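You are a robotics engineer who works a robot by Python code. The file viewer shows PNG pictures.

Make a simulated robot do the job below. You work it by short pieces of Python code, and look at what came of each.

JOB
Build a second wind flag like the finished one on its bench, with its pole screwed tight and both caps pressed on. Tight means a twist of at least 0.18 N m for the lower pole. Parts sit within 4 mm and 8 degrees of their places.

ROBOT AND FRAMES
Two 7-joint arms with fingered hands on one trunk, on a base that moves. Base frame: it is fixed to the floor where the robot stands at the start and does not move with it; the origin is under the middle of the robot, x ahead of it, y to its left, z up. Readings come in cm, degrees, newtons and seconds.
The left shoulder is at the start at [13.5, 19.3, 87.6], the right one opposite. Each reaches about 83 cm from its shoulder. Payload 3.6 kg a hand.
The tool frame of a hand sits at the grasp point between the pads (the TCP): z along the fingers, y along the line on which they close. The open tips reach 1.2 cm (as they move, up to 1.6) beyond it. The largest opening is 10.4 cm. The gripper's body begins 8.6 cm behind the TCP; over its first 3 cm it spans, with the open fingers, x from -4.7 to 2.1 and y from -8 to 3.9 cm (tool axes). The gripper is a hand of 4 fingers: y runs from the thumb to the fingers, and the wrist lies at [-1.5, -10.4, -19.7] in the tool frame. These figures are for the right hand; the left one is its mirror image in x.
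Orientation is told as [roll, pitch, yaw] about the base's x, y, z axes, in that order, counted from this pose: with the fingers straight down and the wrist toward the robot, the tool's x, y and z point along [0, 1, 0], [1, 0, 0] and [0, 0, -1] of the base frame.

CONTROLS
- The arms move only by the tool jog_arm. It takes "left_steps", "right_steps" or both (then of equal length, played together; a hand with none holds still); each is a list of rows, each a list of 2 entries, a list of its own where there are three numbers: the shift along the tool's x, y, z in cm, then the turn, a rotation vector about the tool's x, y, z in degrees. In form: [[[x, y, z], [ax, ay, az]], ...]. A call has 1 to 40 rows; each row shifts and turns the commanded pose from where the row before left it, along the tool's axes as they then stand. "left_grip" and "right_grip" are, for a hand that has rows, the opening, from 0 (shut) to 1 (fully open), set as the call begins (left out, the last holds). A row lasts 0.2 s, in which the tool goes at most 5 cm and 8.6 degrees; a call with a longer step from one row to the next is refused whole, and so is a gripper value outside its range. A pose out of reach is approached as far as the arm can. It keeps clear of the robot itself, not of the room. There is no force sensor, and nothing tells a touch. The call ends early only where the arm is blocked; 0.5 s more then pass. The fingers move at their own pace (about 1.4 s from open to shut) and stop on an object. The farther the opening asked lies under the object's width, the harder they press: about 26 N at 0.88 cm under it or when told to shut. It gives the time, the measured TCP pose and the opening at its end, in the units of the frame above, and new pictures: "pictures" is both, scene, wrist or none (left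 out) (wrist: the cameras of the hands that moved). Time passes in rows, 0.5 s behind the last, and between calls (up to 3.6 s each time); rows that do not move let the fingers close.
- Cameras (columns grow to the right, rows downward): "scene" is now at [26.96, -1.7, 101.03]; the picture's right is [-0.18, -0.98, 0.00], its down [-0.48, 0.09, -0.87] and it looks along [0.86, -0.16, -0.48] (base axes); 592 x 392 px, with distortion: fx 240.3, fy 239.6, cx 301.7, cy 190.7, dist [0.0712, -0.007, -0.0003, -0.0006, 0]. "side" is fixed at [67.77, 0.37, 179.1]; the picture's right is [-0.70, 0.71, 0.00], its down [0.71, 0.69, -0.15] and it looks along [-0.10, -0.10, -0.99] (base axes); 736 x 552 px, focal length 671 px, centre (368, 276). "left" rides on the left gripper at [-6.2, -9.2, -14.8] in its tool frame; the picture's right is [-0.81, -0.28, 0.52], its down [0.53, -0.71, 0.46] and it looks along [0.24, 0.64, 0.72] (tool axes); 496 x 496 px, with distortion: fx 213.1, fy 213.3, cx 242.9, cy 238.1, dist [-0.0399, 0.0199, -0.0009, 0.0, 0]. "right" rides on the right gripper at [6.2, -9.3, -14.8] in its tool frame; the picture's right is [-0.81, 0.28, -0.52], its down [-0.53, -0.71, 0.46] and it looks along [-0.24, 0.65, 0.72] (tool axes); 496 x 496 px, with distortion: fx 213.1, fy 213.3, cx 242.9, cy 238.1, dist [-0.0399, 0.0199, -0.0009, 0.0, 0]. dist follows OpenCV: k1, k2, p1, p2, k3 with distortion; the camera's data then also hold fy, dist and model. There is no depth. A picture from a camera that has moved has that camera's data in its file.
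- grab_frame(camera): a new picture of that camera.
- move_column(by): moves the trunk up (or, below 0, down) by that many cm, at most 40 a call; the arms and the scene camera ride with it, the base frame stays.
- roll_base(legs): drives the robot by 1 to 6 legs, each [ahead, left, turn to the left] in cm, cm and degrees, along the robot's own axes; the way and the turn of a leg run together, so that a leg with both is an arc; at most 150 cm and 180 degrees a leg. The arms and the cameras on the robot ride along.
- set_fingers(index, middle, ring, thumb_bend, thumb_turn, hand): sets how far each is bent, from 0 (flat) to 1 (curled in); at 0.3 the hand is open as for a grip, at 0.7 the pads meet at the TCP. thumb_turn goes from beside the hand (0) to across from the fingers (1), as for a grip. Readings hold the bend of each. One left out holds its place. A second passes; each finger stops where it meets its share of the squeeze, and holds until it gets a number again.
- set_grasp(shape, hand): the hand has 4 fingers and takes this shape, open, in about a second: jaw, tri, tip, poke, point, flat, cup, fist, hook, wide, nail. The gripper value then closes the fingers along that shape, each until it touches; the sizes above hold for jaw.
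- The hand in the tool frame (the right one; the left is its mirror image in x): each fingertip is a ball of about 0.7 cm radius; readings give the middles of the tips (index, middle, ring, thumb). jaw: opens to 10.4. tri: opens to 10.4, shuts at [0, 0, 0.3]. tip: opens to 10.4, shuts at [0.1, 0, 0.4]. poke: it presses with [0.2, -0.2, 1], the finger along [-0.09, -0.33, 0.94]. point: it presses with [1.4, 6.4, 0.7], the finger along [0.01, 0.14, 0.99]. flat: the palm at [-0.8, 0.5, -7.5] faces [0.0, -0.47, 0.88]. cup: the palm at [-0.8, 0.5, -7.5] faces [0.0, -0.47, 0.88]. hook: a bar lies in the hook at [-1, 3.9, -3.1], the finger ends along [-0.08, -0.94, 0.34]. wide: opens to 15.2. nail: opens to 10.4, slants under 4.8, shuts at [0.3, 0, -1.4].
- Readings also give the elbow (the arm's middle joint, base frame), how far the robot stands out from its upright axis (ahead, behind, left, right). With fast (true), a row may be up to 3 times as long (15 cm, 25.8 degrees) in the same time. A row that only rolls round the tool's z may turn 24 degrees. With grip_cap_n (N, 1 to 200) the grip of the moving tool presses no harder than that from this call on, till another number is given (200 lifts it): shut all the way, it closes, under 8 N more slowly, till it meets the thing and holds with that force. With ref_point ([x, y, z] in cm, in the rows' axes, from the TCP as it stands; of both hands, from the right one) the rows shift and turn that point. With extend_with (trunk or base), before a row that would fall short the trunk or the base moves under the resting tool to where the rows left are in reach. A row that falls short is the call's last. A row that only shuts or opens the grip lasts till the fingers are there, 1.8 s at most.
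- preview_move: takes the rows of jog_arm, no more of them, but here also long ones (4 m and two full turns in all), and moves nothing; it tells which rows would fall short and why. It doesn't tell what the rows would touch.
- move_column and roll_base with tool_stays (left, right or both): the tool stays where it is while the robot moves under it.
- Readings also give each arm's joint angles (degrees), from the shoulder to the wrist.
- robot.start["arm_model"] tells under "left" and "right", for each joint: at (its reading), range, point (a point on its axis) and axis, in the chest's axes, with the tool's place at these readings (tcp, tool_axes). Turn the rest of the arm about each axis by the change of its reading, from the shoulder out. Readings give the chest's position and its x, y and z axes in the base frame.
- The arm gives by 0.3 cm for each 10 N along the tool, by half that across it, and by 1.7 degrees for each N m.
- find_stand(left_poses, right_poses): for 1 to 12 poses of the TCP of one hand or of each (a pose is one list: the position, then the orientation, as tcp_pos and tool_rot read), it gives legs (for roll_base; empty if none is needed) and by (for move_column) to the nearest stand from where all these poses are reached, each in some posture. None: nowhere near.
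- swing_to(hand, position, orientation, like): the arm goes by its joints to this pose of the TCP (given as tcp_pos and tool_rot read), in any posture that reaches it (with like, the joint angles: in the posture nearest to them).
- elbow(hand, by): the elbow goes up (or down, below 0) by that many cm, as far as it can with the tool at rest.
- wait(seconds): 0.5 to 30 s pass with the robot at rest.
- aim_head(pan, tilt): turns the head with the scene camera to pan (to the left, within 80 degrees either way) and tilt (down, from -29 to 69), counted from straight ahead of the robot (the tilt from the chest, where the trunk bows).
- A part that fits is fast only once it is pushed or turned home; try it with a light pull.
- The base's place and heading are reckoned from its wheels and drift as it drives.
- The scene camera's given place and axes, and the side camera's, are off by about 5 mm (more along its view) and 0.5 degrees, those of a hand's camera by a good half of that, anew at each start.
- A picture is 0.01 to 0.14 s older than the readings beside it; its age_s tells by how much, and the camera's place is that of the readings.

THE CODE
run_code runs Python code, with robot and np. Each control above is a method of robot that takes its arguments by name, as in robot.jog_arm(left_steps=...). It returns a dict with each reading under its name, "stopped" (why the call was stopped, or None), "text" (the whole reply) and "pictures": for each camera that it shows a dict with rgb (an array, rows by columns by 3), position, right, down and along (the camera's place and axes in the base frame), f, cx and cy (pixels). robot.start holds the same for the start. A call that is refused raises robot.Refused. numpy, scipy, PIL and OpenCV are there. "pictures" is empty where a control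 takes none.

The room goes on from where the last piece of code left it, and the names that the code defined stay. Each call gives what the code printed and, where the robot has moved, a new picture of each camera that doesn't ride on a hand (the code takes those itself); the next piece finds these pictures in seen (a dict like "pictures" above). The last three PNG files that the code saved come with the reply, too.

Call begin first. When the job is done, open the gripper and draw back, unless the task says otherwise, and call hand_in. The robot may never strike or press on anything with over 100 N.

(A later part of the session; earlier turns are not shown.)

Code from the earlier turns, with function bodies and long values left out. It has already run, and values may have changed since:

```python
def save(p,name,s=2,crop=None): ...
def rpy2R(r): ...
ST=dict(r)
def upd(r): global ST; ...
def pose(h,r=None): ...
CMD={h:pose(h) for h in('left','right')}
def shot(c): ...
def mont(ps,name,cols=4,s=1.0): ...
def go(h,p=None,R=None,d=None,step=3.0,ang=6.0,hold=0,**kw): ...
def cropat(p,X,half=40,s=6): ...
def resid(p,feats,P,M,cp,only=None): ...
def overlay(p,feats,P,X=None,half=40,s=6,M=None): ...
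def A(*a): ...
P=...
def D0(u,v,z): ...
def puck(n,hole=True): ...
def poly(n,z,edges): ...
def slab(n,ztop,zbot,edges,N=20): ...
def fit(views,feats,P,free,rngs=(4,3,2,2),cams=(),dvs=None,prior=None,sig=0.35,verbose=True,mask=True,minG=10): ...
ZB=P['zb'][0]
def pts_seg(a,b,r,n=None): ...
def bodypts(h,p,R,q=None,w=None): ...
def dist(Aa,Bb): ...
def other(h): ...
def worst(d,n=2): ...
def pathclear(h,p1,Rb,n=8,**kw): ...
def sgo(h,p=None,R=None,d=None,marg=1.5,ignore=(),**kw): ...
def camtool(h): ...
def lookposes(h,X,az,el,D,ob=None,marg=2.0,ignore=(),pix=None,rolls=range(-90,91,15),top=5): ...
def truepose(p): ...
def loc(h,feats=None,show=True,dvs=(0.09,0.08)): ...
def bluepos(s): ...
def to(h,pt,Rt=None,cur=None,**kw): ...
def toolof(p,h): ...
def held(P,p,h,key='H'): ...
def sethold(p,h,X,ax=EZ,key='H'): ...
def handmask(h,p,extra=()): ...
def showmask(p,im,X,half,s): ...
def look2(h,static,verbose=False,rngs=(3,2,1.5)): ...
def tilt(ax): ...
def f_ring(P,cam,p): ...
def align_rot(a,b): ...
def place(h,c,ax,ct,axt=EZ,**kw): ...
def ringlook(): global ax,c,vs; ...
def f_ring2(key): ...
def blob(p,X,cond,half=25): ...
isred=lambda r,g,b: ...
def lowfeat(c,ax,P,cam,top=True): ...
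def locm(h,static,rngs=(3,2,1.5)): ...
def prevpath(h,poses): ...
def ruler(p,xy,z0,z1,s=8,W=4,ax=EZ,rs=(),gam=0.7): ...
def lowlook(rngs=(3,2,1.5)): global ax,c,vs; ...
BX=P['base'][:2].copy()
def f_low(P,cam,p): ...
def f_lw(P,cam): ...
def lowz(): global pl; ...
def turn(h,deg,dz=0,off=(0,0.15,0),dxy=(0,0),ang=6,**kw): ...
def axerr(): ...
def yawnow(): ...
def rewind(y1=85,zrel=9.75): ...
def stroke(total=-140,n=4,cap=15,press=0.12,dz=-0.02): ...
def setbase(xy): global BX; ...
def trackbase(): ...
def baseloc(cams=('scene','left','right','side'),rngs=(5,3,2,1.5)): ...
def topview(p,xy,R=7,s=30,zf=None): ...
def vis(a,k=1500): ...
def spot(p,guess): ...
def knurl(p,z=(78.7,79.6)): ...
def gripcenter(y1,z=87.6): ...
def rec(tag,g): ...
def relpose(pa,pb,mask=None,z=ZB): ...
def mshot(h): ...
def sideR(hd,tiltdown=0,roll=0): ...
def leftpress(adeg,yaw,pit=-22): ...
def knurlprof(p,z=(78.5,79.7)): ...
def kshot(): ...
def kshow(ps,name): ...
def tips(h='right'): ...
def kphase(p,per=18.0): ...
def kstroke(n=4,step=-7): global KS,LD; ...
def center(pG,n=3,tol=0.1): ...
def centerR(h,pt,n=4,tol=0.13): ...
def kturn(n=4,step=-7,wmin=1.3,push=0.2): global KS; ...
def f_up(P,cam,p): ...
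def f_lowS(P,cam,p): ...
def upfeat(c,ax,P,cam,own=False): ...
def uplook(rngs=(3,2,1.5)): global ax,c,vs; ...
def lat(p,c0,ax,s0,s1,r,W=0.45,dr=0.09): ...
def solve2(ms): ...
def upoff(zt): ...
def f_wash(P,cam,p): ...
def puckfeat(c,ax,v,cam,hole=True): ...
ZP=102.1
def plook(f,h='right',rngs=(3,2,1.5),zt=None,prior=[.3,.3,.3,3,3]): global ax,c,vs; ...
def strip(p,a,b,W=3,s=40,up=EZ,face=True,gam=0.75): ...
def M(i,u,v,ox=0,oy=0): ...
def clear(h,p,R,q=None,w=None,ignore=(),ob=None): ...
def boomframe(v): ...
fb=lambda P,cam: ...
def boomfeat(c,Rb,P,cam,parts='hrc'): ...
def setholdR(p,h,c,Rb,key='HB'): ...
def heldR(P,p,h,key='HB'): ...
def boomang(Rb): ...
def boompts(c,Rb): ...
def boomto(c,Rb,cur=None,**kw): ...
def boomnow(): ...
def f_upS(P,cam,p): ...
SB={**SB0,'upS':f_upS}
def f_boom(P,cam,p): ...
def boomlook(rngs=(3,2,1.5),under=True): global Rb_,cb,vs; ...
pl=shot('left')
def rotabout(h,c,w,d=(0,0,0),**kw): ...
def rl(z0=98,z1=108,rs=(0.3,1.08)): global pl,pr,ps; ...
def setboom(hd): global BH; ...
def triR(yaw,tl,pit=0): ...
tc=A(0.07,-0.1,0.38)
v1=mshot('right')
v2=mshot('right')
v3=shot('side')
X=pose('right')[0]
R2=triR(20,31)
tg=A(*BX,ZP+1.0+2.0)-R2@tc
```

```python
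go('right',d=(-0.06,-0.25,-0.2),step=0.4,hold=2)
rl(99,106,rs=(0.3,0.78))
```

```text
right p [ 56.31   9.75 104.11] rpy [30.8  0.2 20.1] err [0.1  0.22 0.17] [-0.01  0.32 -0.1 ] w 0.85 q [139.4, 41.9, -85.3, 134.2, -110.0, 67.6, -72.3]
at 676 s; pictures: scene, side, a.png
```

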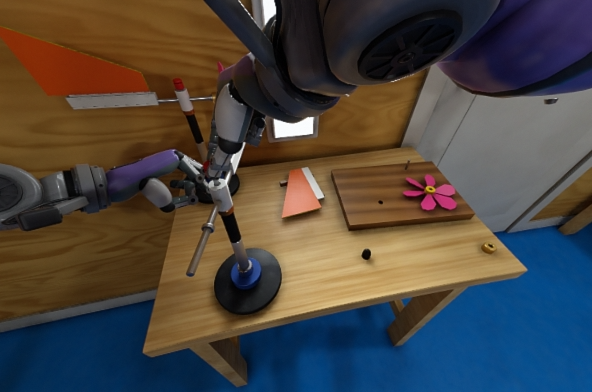

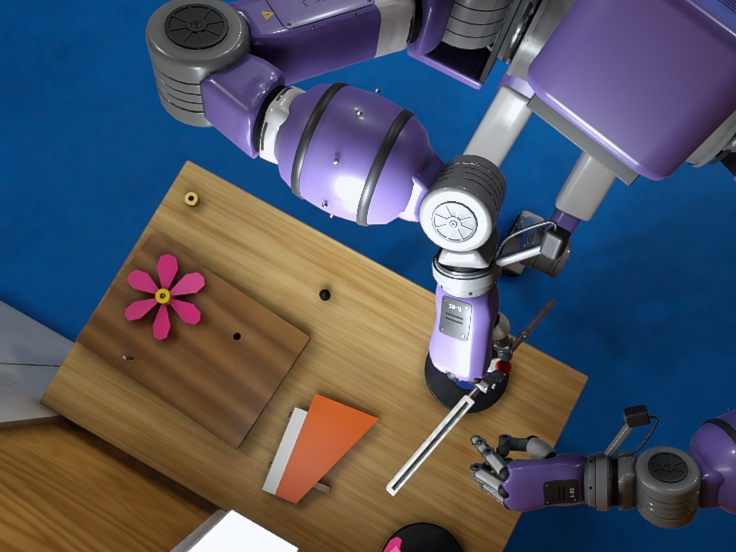

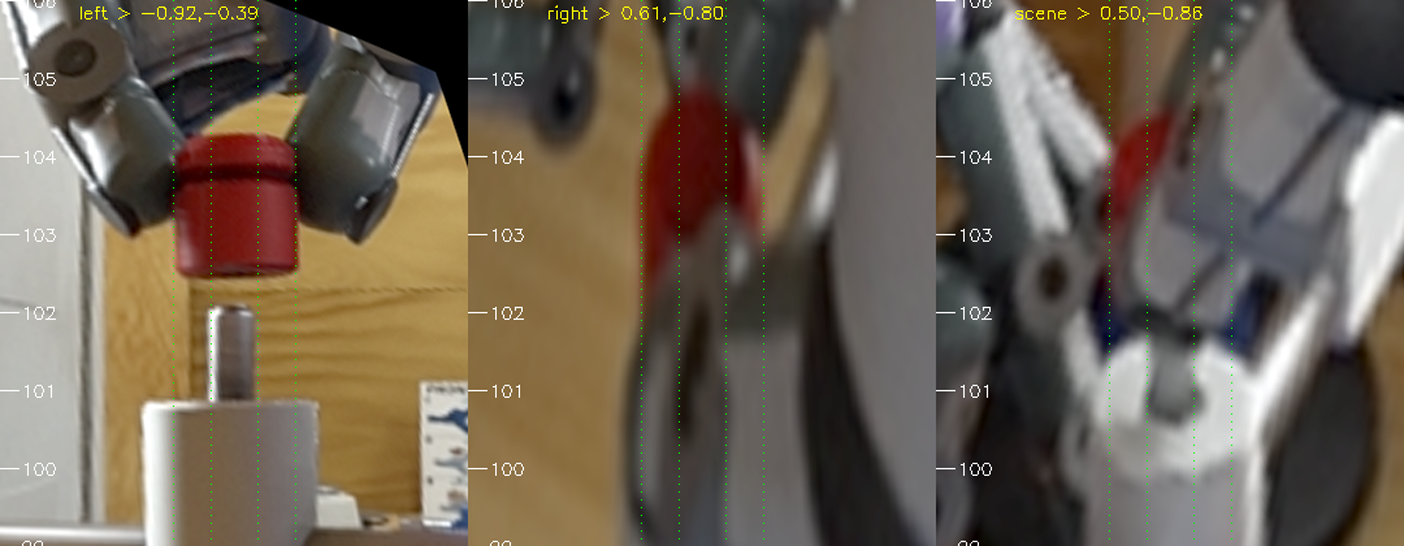

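```python
go('right',d=(0.04,0.04,-0.3),step=0.1,hold=1,grip=0,cap=8)
p1=shot('left')
go('right',d=(0,0,-0.5),step=0.1,hold=1)
rl(99,106,rs=(0.3,0.78));save(ruler(p1,BX,99,106,s=12,W=3,rs=(0.3,0.78)),'b.png',1.3)
```

```text
right p [ 56.4    9.87 103.74] rpy [30.8  0.2 20.1] err [0.15 0.3  0.1 ] [-0.01  0.32 -0.1 ] w 0.96 q [138.9, 41.8, -85.5, 134.3, -110.7, 67.5, -72.1]
right p [ 56.36   9.7  103.04] rpy [30.8  0.3 20.1] err [ 0.11  0.13 -0.1 ] [-0.04  0.41 -0.1 ] w 0.96 q [138.0, 42.1, -86.0, 134.9, -112.0, 67.3, -71.7]
at 679 s; pictures: scene, side, a.png, b.png
```

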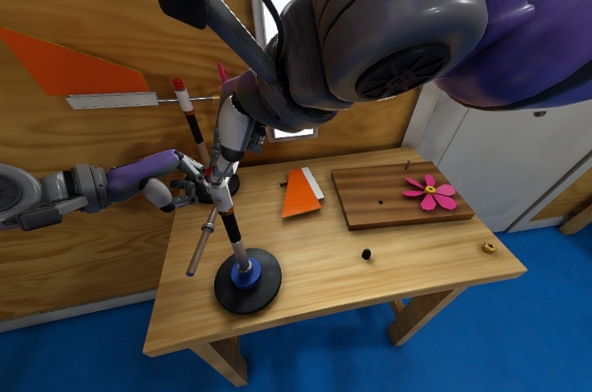

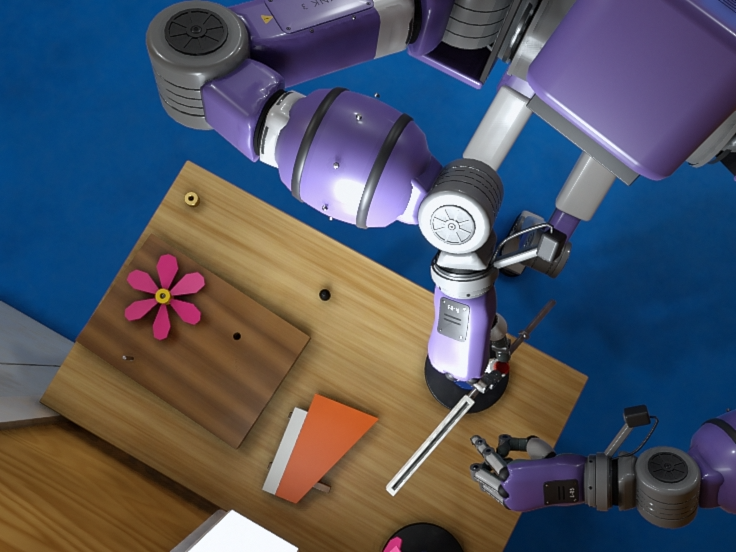

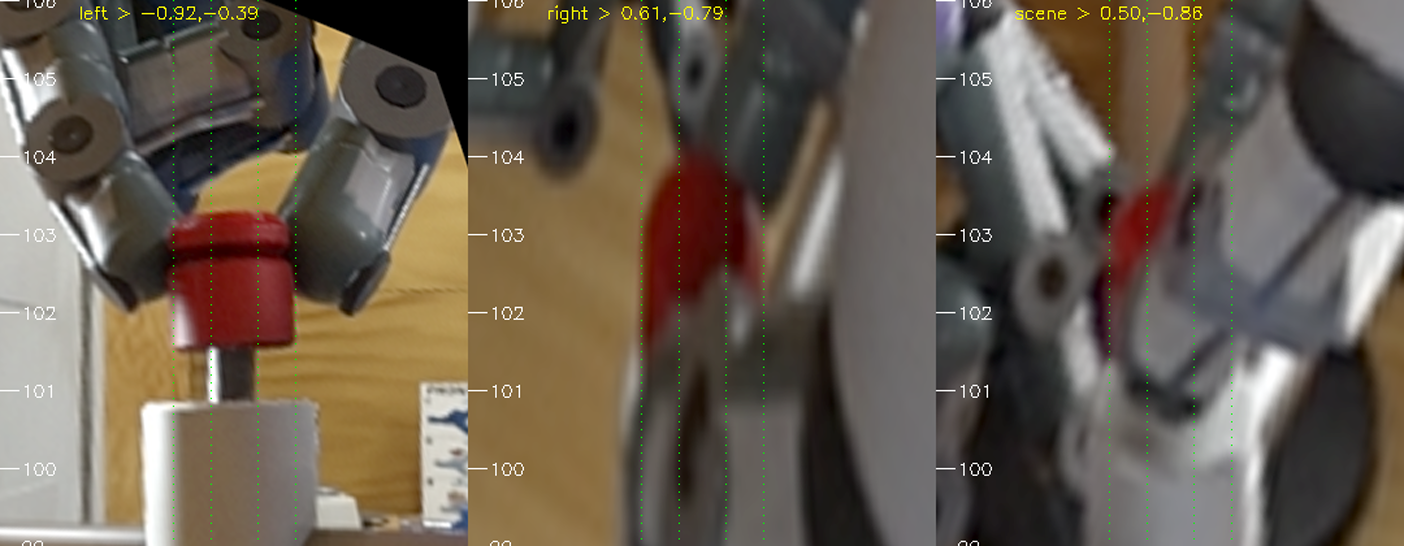

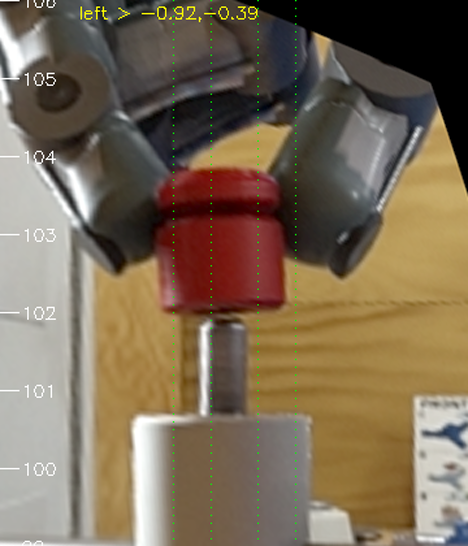

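```python
go('right',d=(0,0.03,-0.6),step=0.1,hold=2)
rl(99,106,rs=(0.3,0.78));print(tips())
```

```text
right p [ 56.27   9.72 102.54] rpy [30.8  0.2 20.1] err [0.02 0.12 0.  ] [-0.01  0.32 -0.1 ] w 0.97 q [137.4, 42.0, -86.4, 135.1, -113.1, 67.2, -71.3]
idx [0.05 1.21 0.37] mid [-0.87 -0.21 -5.95] th [ 0.12 -1.17  0.3 ]
at 681 s; pictures: scene, side, a.png
```

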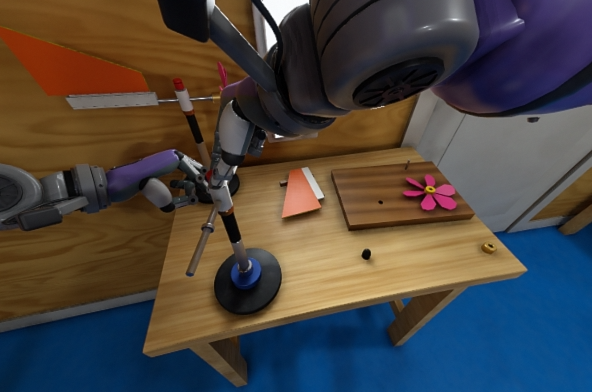

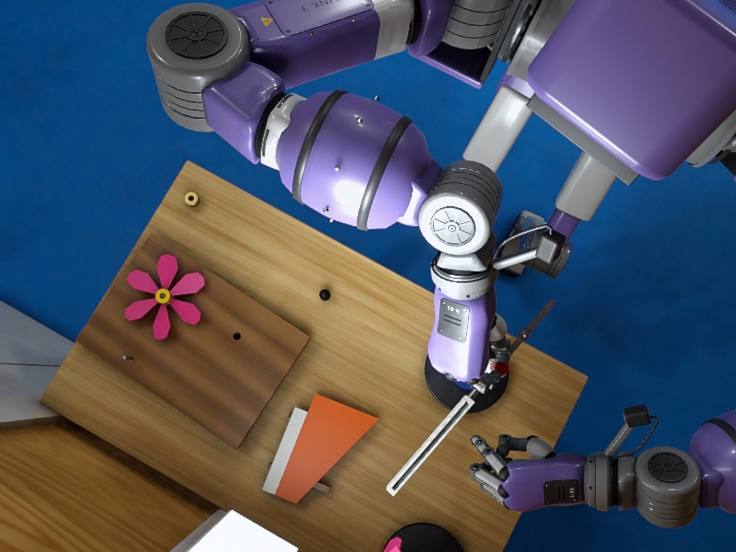

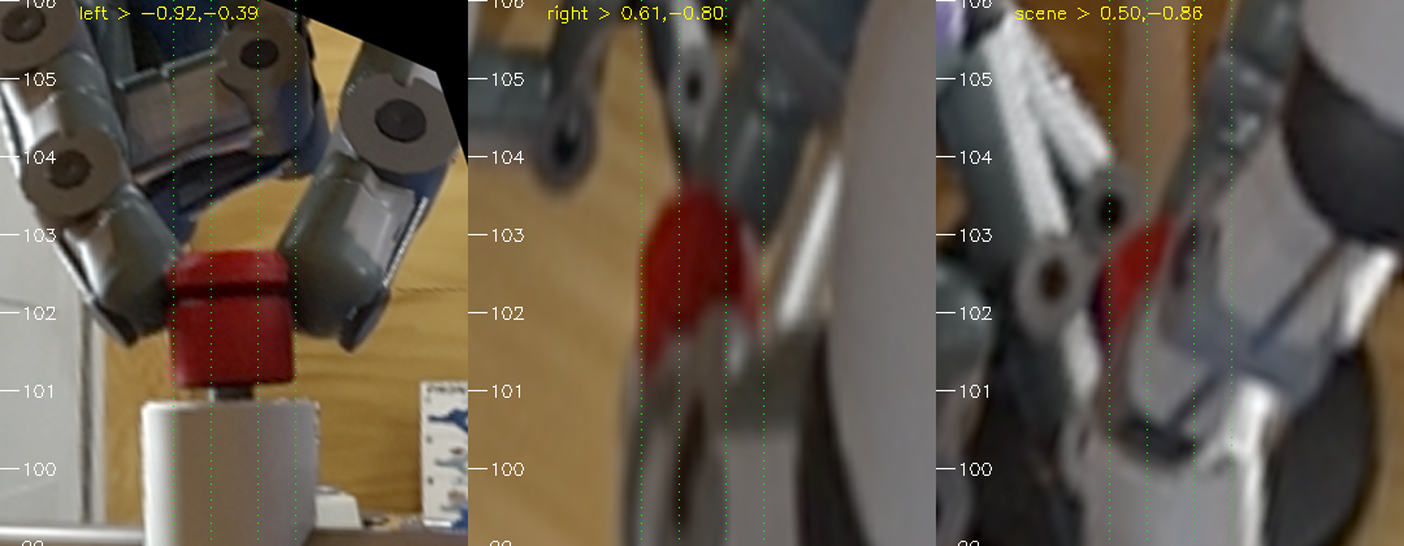

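```python
p0_=pl
go('right',d=(0,0,0.4),step=0.1,hold=2)
p1=mshot('left');fit([p1],SB,P,[],rngs=(3,2,1.5),dvs=(0.15,0.15),verbose=False)
go('right',d=(0,0,-0.6),step=0.1,hold=2)
p2=mshot('left');fit([p2],SB,P,[],rngs=(3,2,1.5),dvs=(0.15,0.15),verbose=False)
mont([ruler(p,BX,87,105,s=10,W=3,rs=(0.3,)) for p in(p0_,p1,p2)],'a.png',3,1.2)
```

```text
right p [ 56.41   9.78 102.88] rpy [30.8  0.2 20.1] err [ 0.16  0.18 -0.06] [-0.01  0.32 -0.1 ] w 0.86 q [137.8, 41.9, -86.0, 135.1, -112.5, 67.5, -71.3]
right p [ 56.37   9.91 102.42] rpy [30.8  0.2 20.1] err [0.12 0.31 0.08] [-0.01  0.32 -0.1 ] w 0.98 q [138.4, 42.0, -87.3, 135.2, -113.1, 66.6, -70.9]
at 684 s; pictures: scene, side, a.png
```

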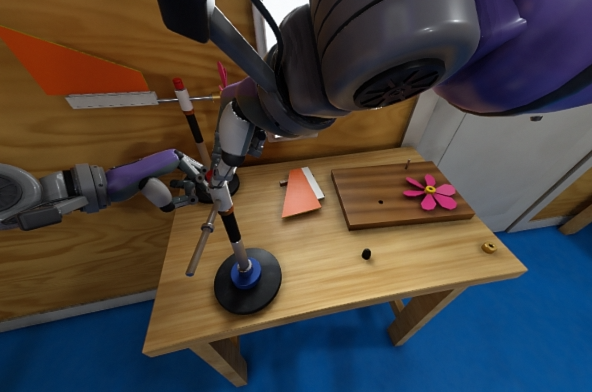

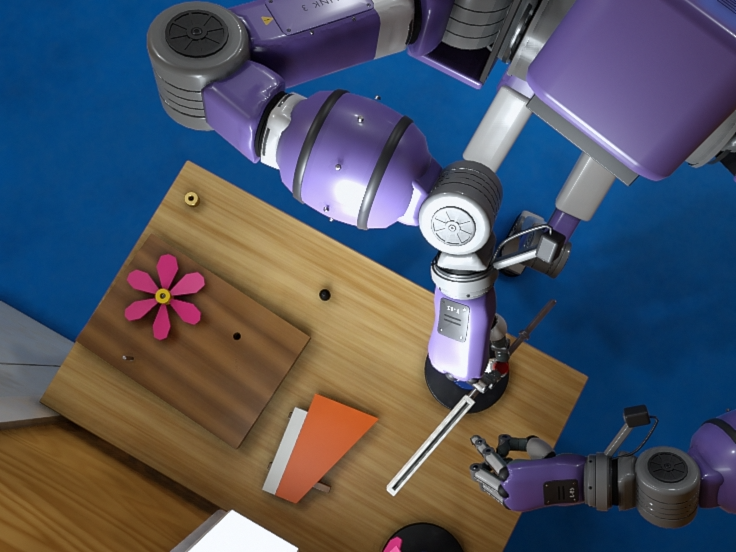

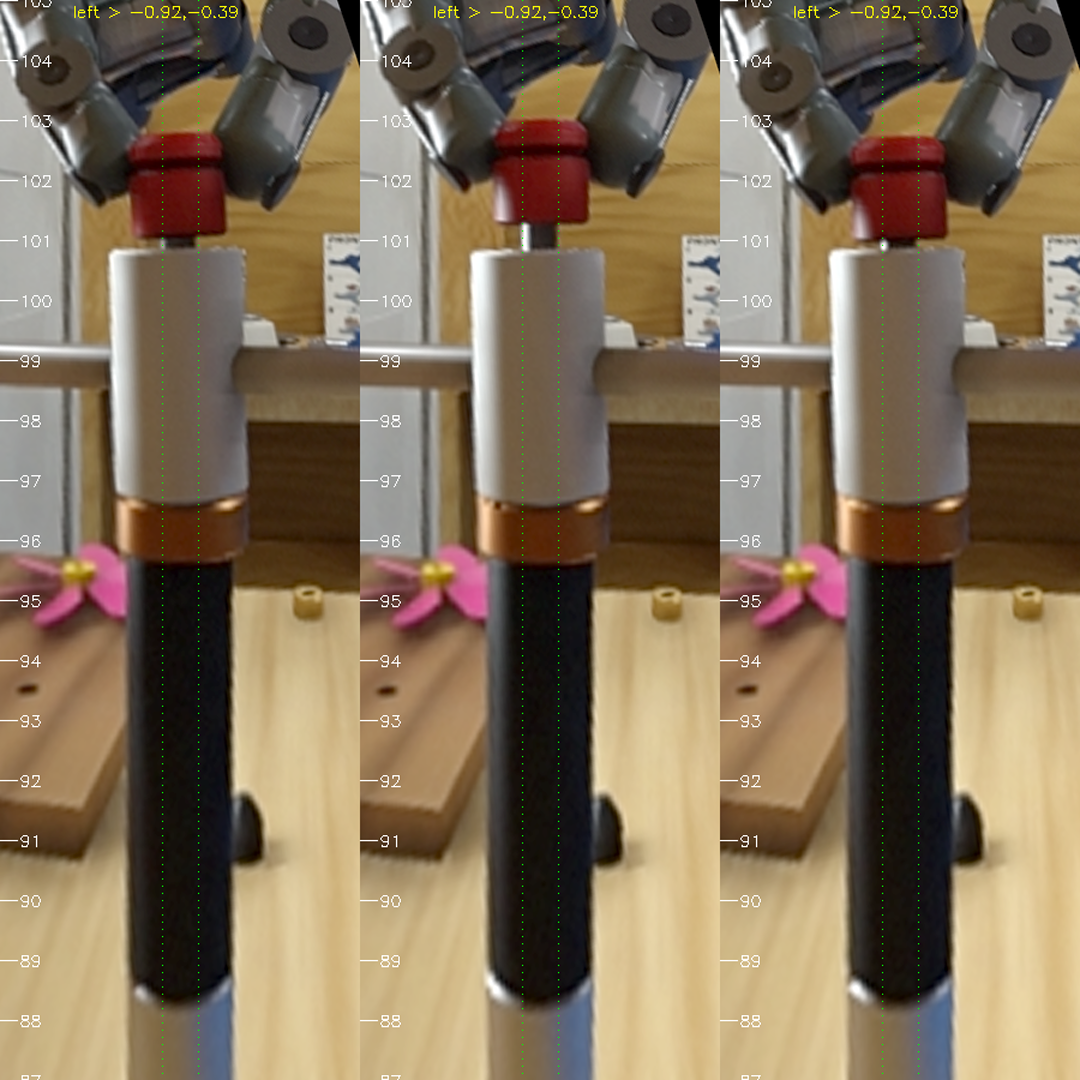

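```python
go('right',hold=3,grip=0.22)
go('right',d=(0,0,3.5),step=0.6)
R3=rpy2R([8,0,12])
sgo('right',(56,10,110),R3,marg=1.0)
upd(robot.set_grasp(shape='poke',hand='right'));print(tips())
tp=A(*ST['right_fingertips'][0])
to('right',A(*BX,102.8+0.7+1.0)-R3@tp,R3,step=1.0,hold=1)
centerR('right',A(*BX,102.8+0.7+0.5)-R3@tp)
rl(99,108,rs=(0.3,0.78))
```

```text
right p [ 56.37   9.89 102.28] rpy [30.8  0.2 20.1] err [ 0.12  0.29 -0.06] [-0.01  0.32 -0.1 ] w 2.21 q [138.3, 42.0, -87.4, 135.2, -113.1, 66.6, -70.8]
right p [ 56.21   9.89 105.92] rpy [30.8  0.2 20.1] err [-0.04  0.29  0.08] [-0.01  0.32 -0.1 ] w 2.21 q [141.9, 41.4, -83.7, 132.5, -106.0, 68.4, -73.7]
right p [ 55.87  10.29 110.06] rpy [ 7.9  0.  11.9] err [-0.13  0.29  0.06] [-0.1  -0.02 -0.1 ] w 2.21 q [154.4, 22.6, -83.0, 117.6, -92.7, 93.2, -76.9]
idx [0.29 0.34 0.49] mid [-0.94 -0.41 -4.15] th [ 0.97 -0.01 -3.73]
right p [ 56.08   9.82 104.86] rpy [ 8.  -0.1 12. ] err [ 0.08  0.25 -0.02] [ 0.04 -0.2  -0.  ] w 0.0 q [149.6, 23.8, -86.9, 124.0, -99.3, 90.9, -71.8]
err [ 0.12 -0.    0.03]
at 692 s; pictures: scene, side, a.png
```

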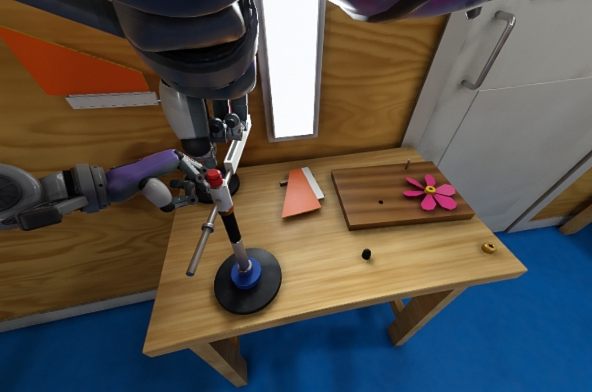

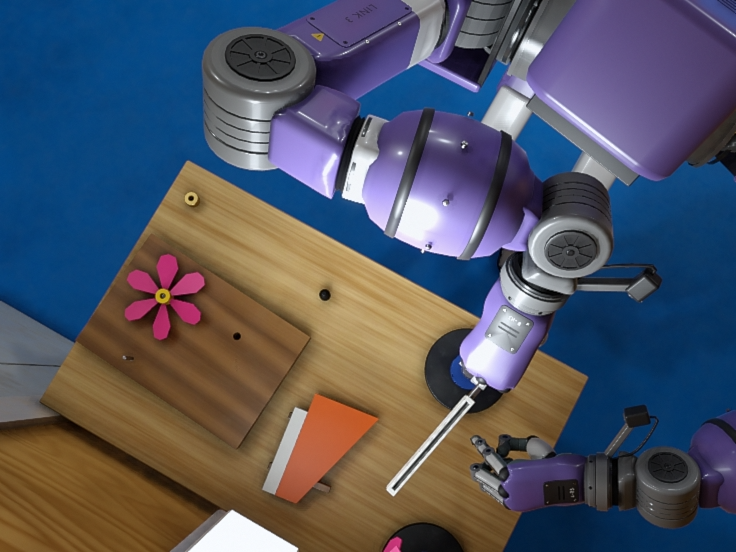

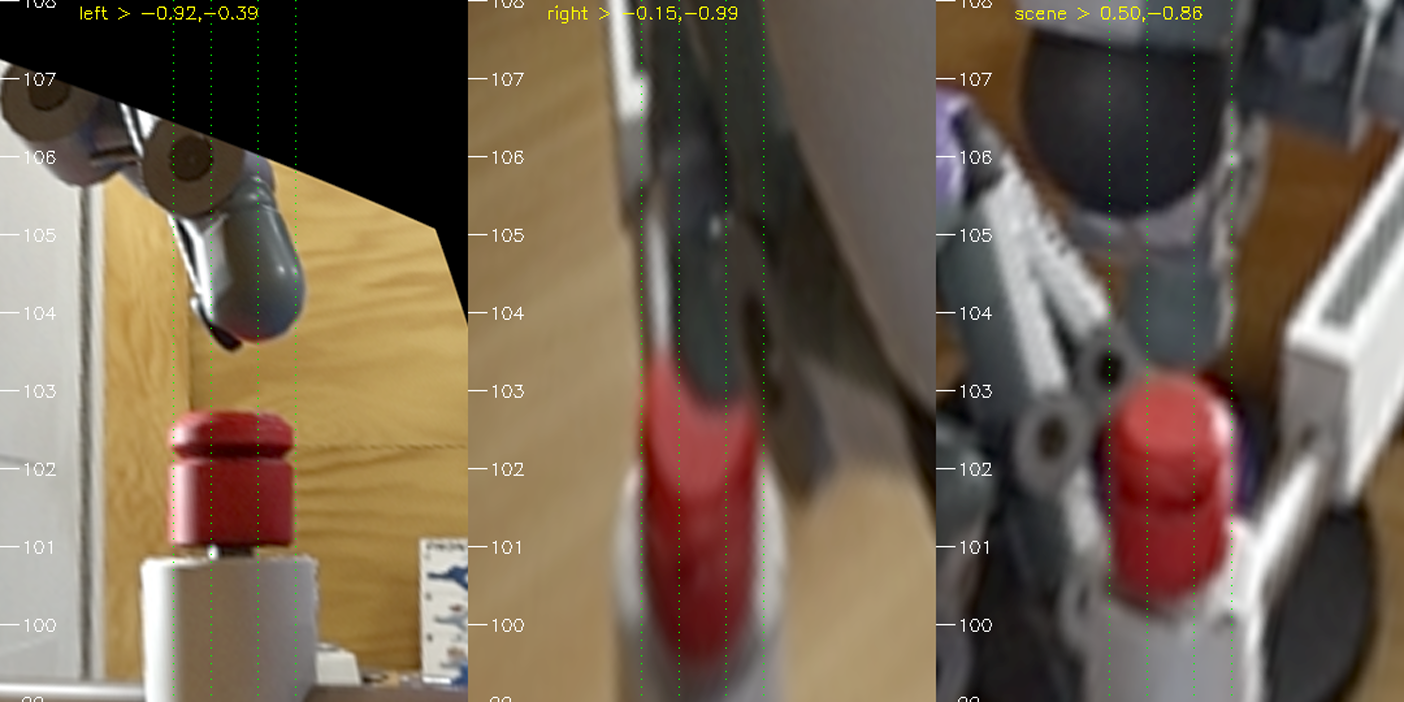

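```python
go('right',d=(0.06,0.08,-0.65),step=0.2,hold=1,cap=60);z0=pose('right')[0][2];print(tips())
ims=[]
for k in range(4):
    go('right',d=(0,0,-0.25),step=0.1,hold=1);print(tips())
    e=pose('right')[0]-CMD['right'][0]
    p1=mshot('left');fit([p1],SB,P,[],rngs=(3,2,1.5),dvs=(0.15,0.15),verbose=False);ims.append(ruler(p1,BX,99,106,s=12,W=2.5,rs=(0.3,0.78)))
    if e[2]>0.7:break
mont(ims,'a.png',4,1.2)
```

```text
right p [ 55.98   9.91 103.78] rpy [ 8.  -0.1 12. ] err [ 0.1   0.26 -0.04] [ 0.04 -0.2  -0.  ] w 0.0 q [148.6, 23.5, -87.8, 125.0, -100.7, 90.6, -70.5]
idx [0.2  0.09 0.26] mid [-0.9  -0.41 -4.71] th [ 0.63 -0.28 -4.  ]
right p [ 55.87   9.8  103.56] rpy [ 8.  -0.1 12. ] err [-0.01  0.15 -0.01] [ 0.04 -0.2  -0.  ] w 0.0 q [148.4, 23.5, -88.0, 125.2, -101.1, 90.5, -70.3]
idx [0.2  0.09 0.26] mid [-0.9  -0.41 -4.71] th [ 0.63 -0.28 -4.  ]
right p [ 55.95   9.94 103.42] rpy [ 8.1 -0.1 12.1] err [0.07 0.29 0.1 ] [ 0.14 -0.17  0.1 ] w 0.0 q [148.3, 23.7, -88.0, 125.5, -101.2, 90.4, -70.2]
idx [ 0.28 -0.13  0.28] mid [-0.9  -0.41 -4.71] th [ 0.63 -0.28 -4.  ]
right p [ 55.83   9.8  103.61] rpy [ 8.3  0.1 12.2] err [-0.05  0.15  0.54] [0.29 0.06 0.2 ] w 0.0 q [148.1, 23.9, -87.9, 125.5, -101.2, 90.2, -70.3]
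idx [0.18 0.02 0.31] mid [-0.9  -0.41 -4.71] th [ 0.63 -0.28 -4.  ]
right p [ 56.     9.86 103.6 ] rpy [ 8.4  0.  12.1] err [0.12 0.21 0.78] [ 0.41 -0.01  0.1 ] w 0.0 q [148.0, 23.9, -88.0, 125.4, -101.5, 90.2, -70.2]
idx [ 0.24 -0.07  0.16] mid [-0.9  -0.41 -4.71] th [ 0.63 -0.28 -4.  ]
at 698 s; pictures: scene, side, a.png
```

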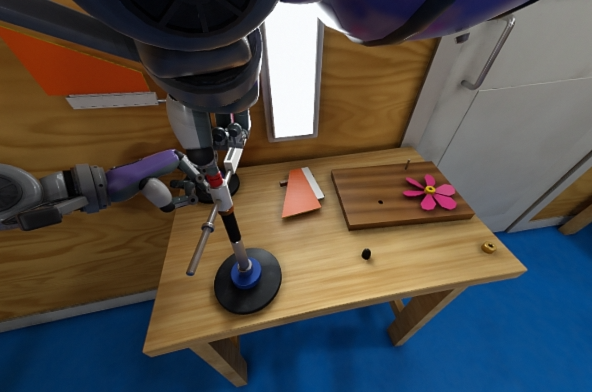

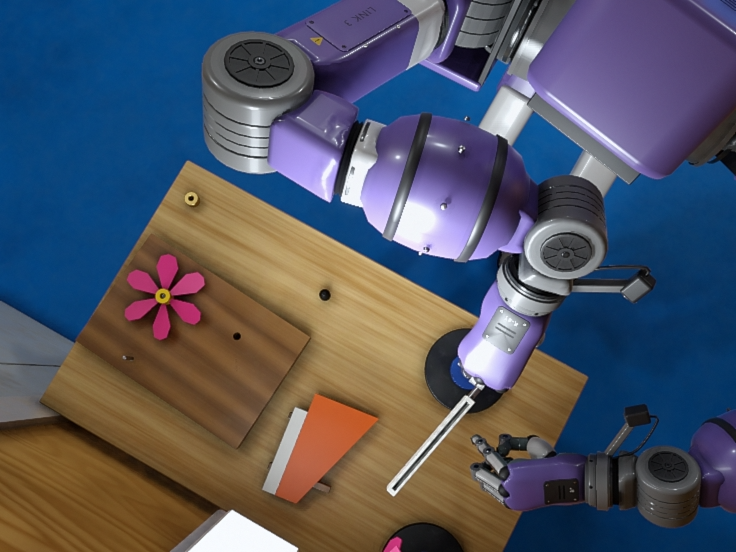

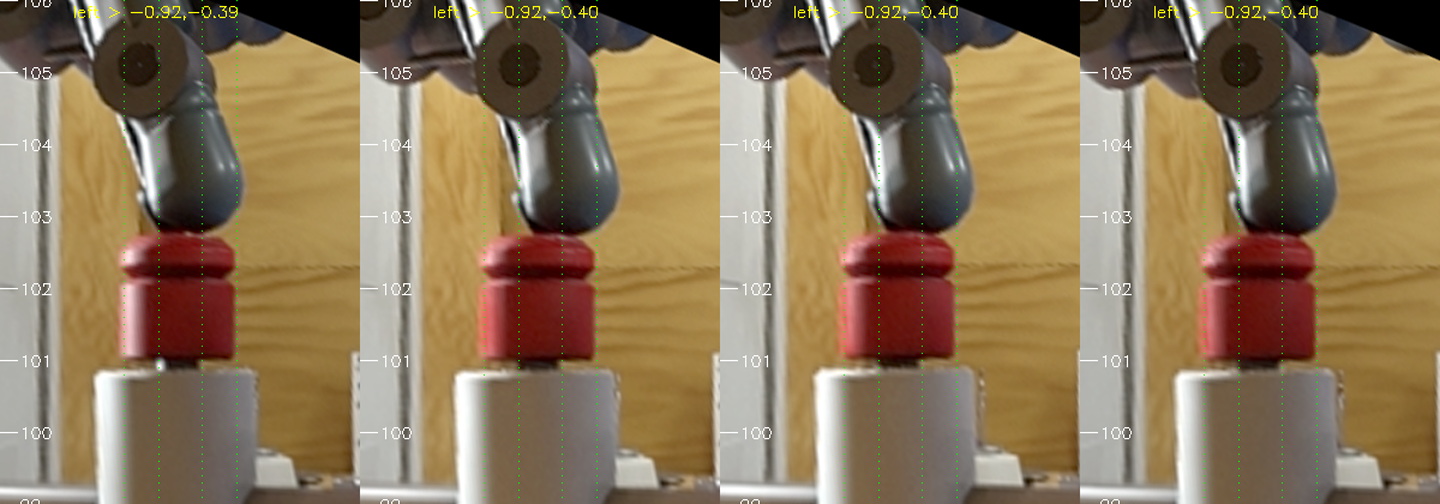

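```python
go('right',d=(0,0,1.2),step=0.3)
R3=rpy2R([0,0,20])
go('right',(56,10,109.5),R3,step=1.5)
upd(robot.set_grasp(shape='tip',hand='right'))
go('right',hold=3,grip=0.22,cap=4)
tg=A(*BX,102.0)-R3@tc
to('right',tg+A(0,0,2.5),R3,step=1.2,hold=1)
centerR('right',tg+A(0,0,1.5));to('right',tg,step=0.4,hold=1);centerR('right',tg)
go('right',hold=8,grip=0,cap=4);print(tips())
def lp():
    p=mshot('left');fit([p],SB,P,[],rngs=(3,2,1.5),dvs=(0.15,0.15),verbose=False);return p
p0_=lp()
go('right',d=(0,0,0.4),step=0.1,hold=2)
p1=mshot('left');p1['dv']=p0_['dv'].copy()
go('right',d=(0,0,-0.5),step=0.1,hold=2)
p2=lp()
mont([ruler(p,BX,74,105,s=7,W=3,rs=(0.3,)) for p in(p0_,p1,p2)],'a.png',3,1.2)
d_=np.abs(p1['rgb'].astype(int)-p0_['rgb']).astype(np.uint8);mont([p1['rgb'],np.clip(d_*3.,0,255).astype(np.uint8)],'b.png',2,1.5)
```

```text
right p [ 56.     9.97 104.19] rpy [ 8.2  0.4 12.1] err [0.12 0.32 0.17] [0.13 0.34 0.1 ] w 0.0 q [148.6, 23.6, -87.2, 124.5, -100.1, 90.7, -71.0]
right p [ 56.07  10.21 109.64] rpy [ 0.4  0.2 20. ] err [0.07 0.21 0.14] [ 0.31  0.32 -0.  ] w 0.0 q [153.7, 20.7, -83.0, 115.4, -92.7, 94.5, -88.1]
right p [ 56.09  10.19 109.6 ] rpy [ 0.4  0.1 19.9] err [0.09 0.19 0.1 ] [ 0.34  0.23 -0.1 ] w 2.28 q [153.7, 20.7, -83.0, 115.5, -92.8, 94.5, -88.0]
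right p [ 56.42  10.18 104.98] rpy [ 0.   0.2 19.9] err [0.23 0.16 0.2 ] [ 0.27  0.42 -0.2 ] w 2.27 q [150.1, 21.0, -87.6, 120.3, -98.0, 91.6, -83.7]
err [-0.1  -0.08  0.01]
right p [ 56.55  10.33 102.24] rpy [ 0.   0.2 19.9] err [ 0.26  0.28 -0.02] [ 0.27  0.42 -0.2 ] w 2.27 q [147.5, 20.6, -89.9, 122.0, -101.7, 90.5, -81.4]
err [-0.09 -0.05  0.07]
right p [ 56.18  10.14 102.47] rpy [ 0.   0.2 19.9] err [0.16 0.21 0.07] [ 0.27  0.42 -0.2 ] w 1.22 q [147.8, 20.7, -89.6, 122.4, -101.3, 90.8, -81.1]
idx [0.08 1.3  0.41] mid [-0.92 -0.33 -5.43] th [ 0.01 -1.4   0.27]
right p [ 56.19  10.15 102.78] rpy [ 0.   0.2 19.9] err [ 0.17  0.22 -0.02] [ 0.27  0.42 -0.2 ] w 1.19 q [148.0, 20.8, -89.3, 122.3, -101.0, 91.0, -81.4]
right p [ 56.24  10.21 102.5 ] rpy [ 0.   0.1 19.9] err [0.22 0.28 0.2 ] [ 0.31  0.32 -0.2 ] w 1.49 q [147.7, 20.6, -89.5, 122.6, -101.4, 90.9, -80.9]
at 715 s; pictures: scene, side, a.png, b.png
```

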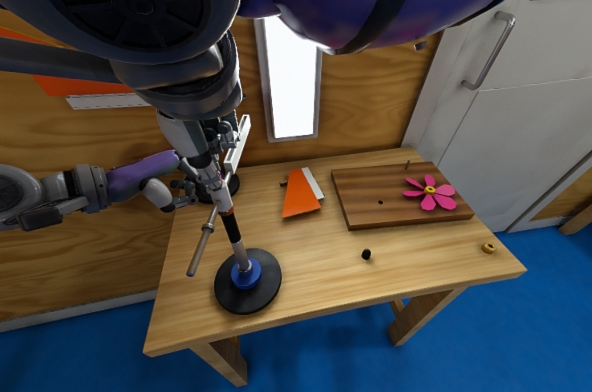

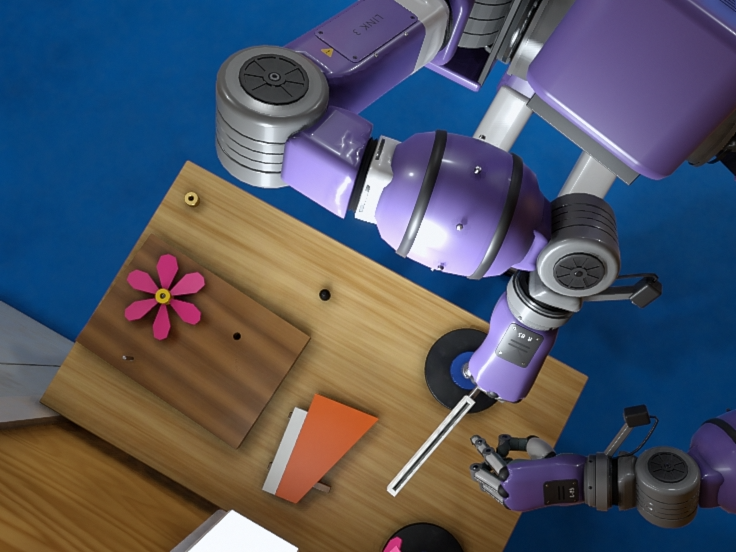

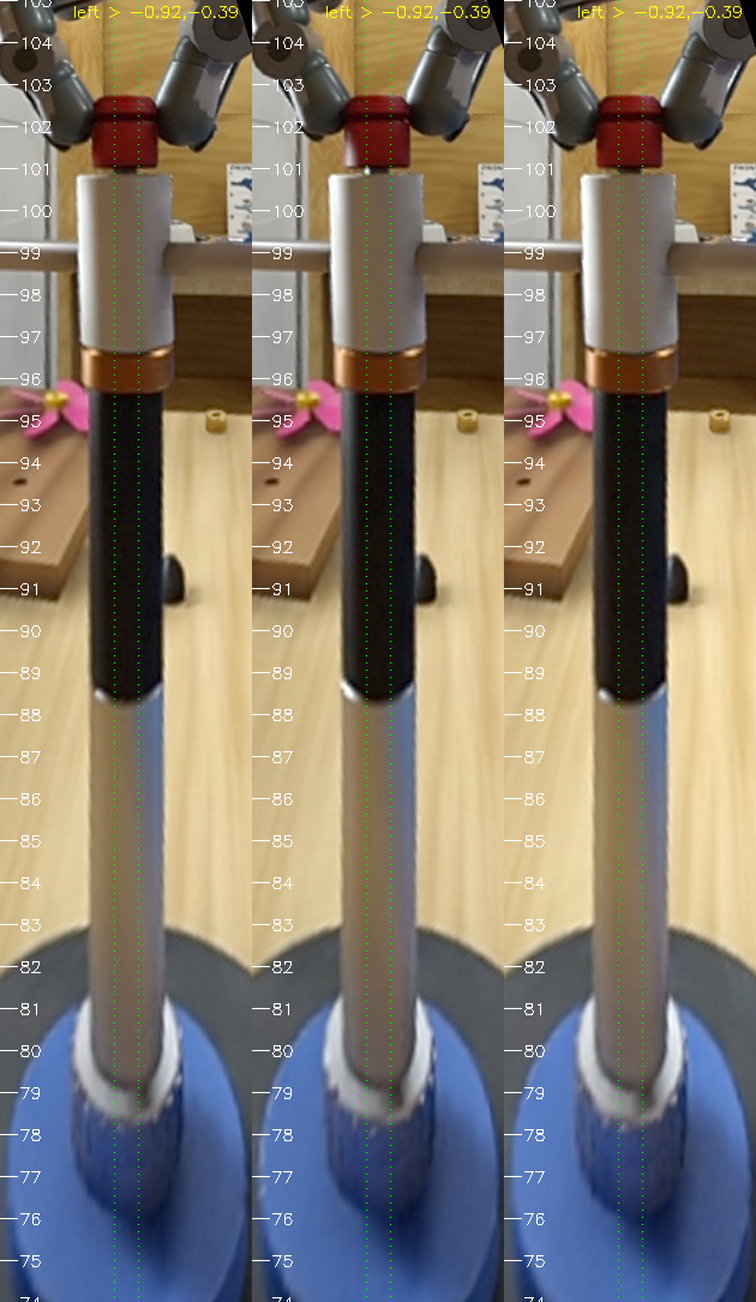

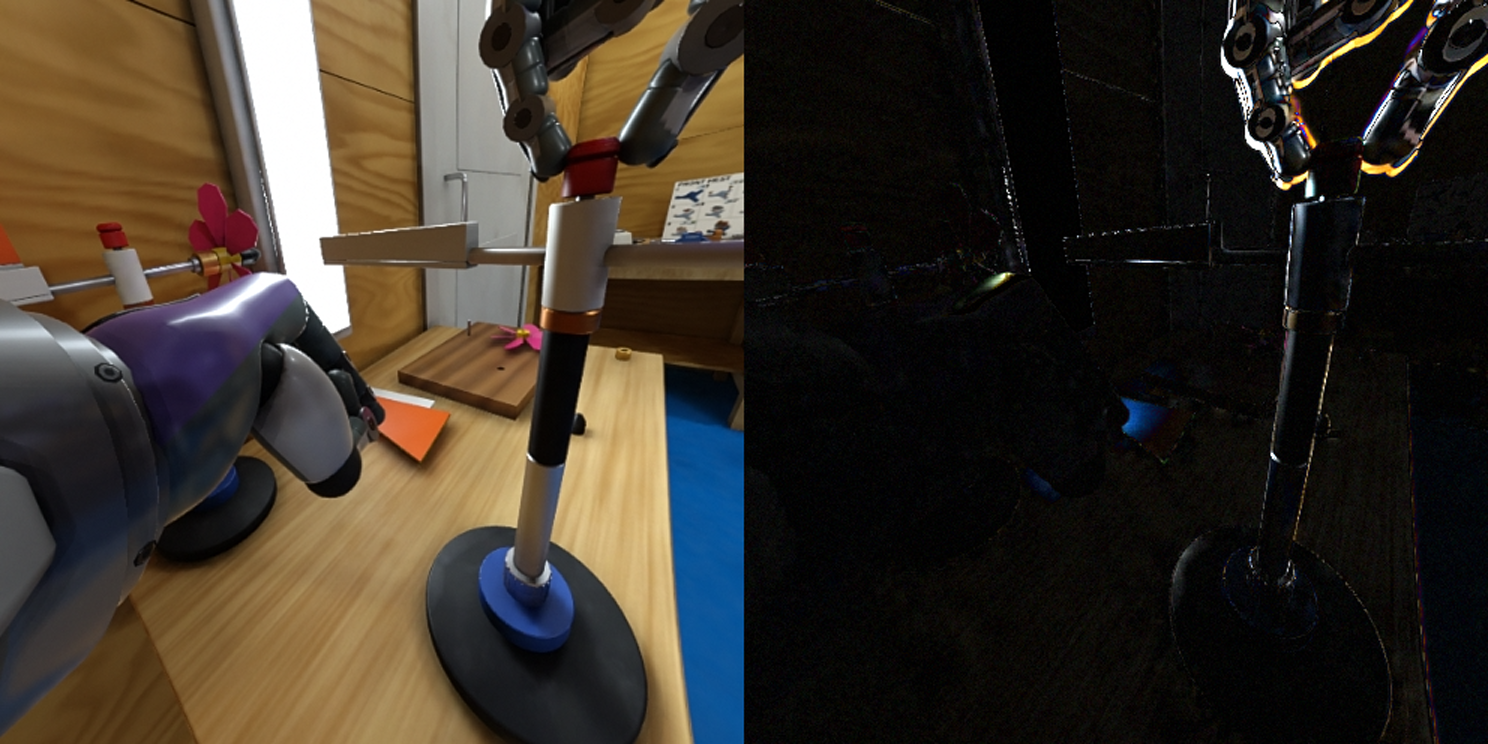

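```python
go('right',hold=8,grip=0,cap=6);print(tips())
p0_=lp()
go('right',d=(0,0,0.45),step=0.1,hold=2);print(tips())
p1=mshot('left');p1['dv']=p0_['dv'].copy()
go('right',d=(0,0,-0.3),step=0.1,hold=1)
go('right',hold=3,grip=0.25)
p2=lp()
mont([ruler(p,BX,95,105,s=14,W=3,rs=(0.3,)) for p in(p0_,p1,p2)],'a.png',3,1.2)
d_=np.abs(p1['rgb'].astype(int)-p0_['rgb']).astype(np.uint8);mont([p1['rgb'],np.clip(d_*3.,0,255).astype(np.uint8)],'b.png',2,1.5)
```

```text
right p [ 56.25  10.21 102.51] rpy [ 0.   0.1 19.9] err [0.23 0.28 0.21] [ 0.31  0.32 -0.2 ] w 1.31 q [147.8, 20.6, -89.5, 122.6, -101.4, 90.9, -80.9]
idx [0.08 1.3  0.41] mid [-0.96 -0.21 -5.76] th [-0.05 -1.29  0.28]
right p [ 56.2   10.25 102.73] rpy [ 0.   0.2 19.9] err [ 0.18  0.32 -0.02] [ 0.27  0.42 -0.2 ] w 1.24 q [147.9, 20.7, -89.3, 122.4, -101.1, 91.0, -81.2]
idx [0.08 1.3  0.41] mid [-0.96 -0.21 -5.76] th [-0.05 -1.29  0.28]
right p [ 56.09  10.18 102.48] rpy [ 0.   0.1 19.9] err [0.07 0.25 0.03] [ 0.31  0.32 -0.2 ] w 1.09 q [147.8, 20.7, -89.3, 122.6, -101.2, 91.0, -81.0]
right p [ 56.18  10.12 102.58] rpy [ 0.   0.2 19.9] err [0.16 0.19 0.13] [ 0.27  0.42 -0.2 ] w 2.53 q [147.8, 20.7, -89.4, 122.7, -101.2, 91.0, -80.9]
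at 721 s; pictures: scene, side, a.png, b.png
```

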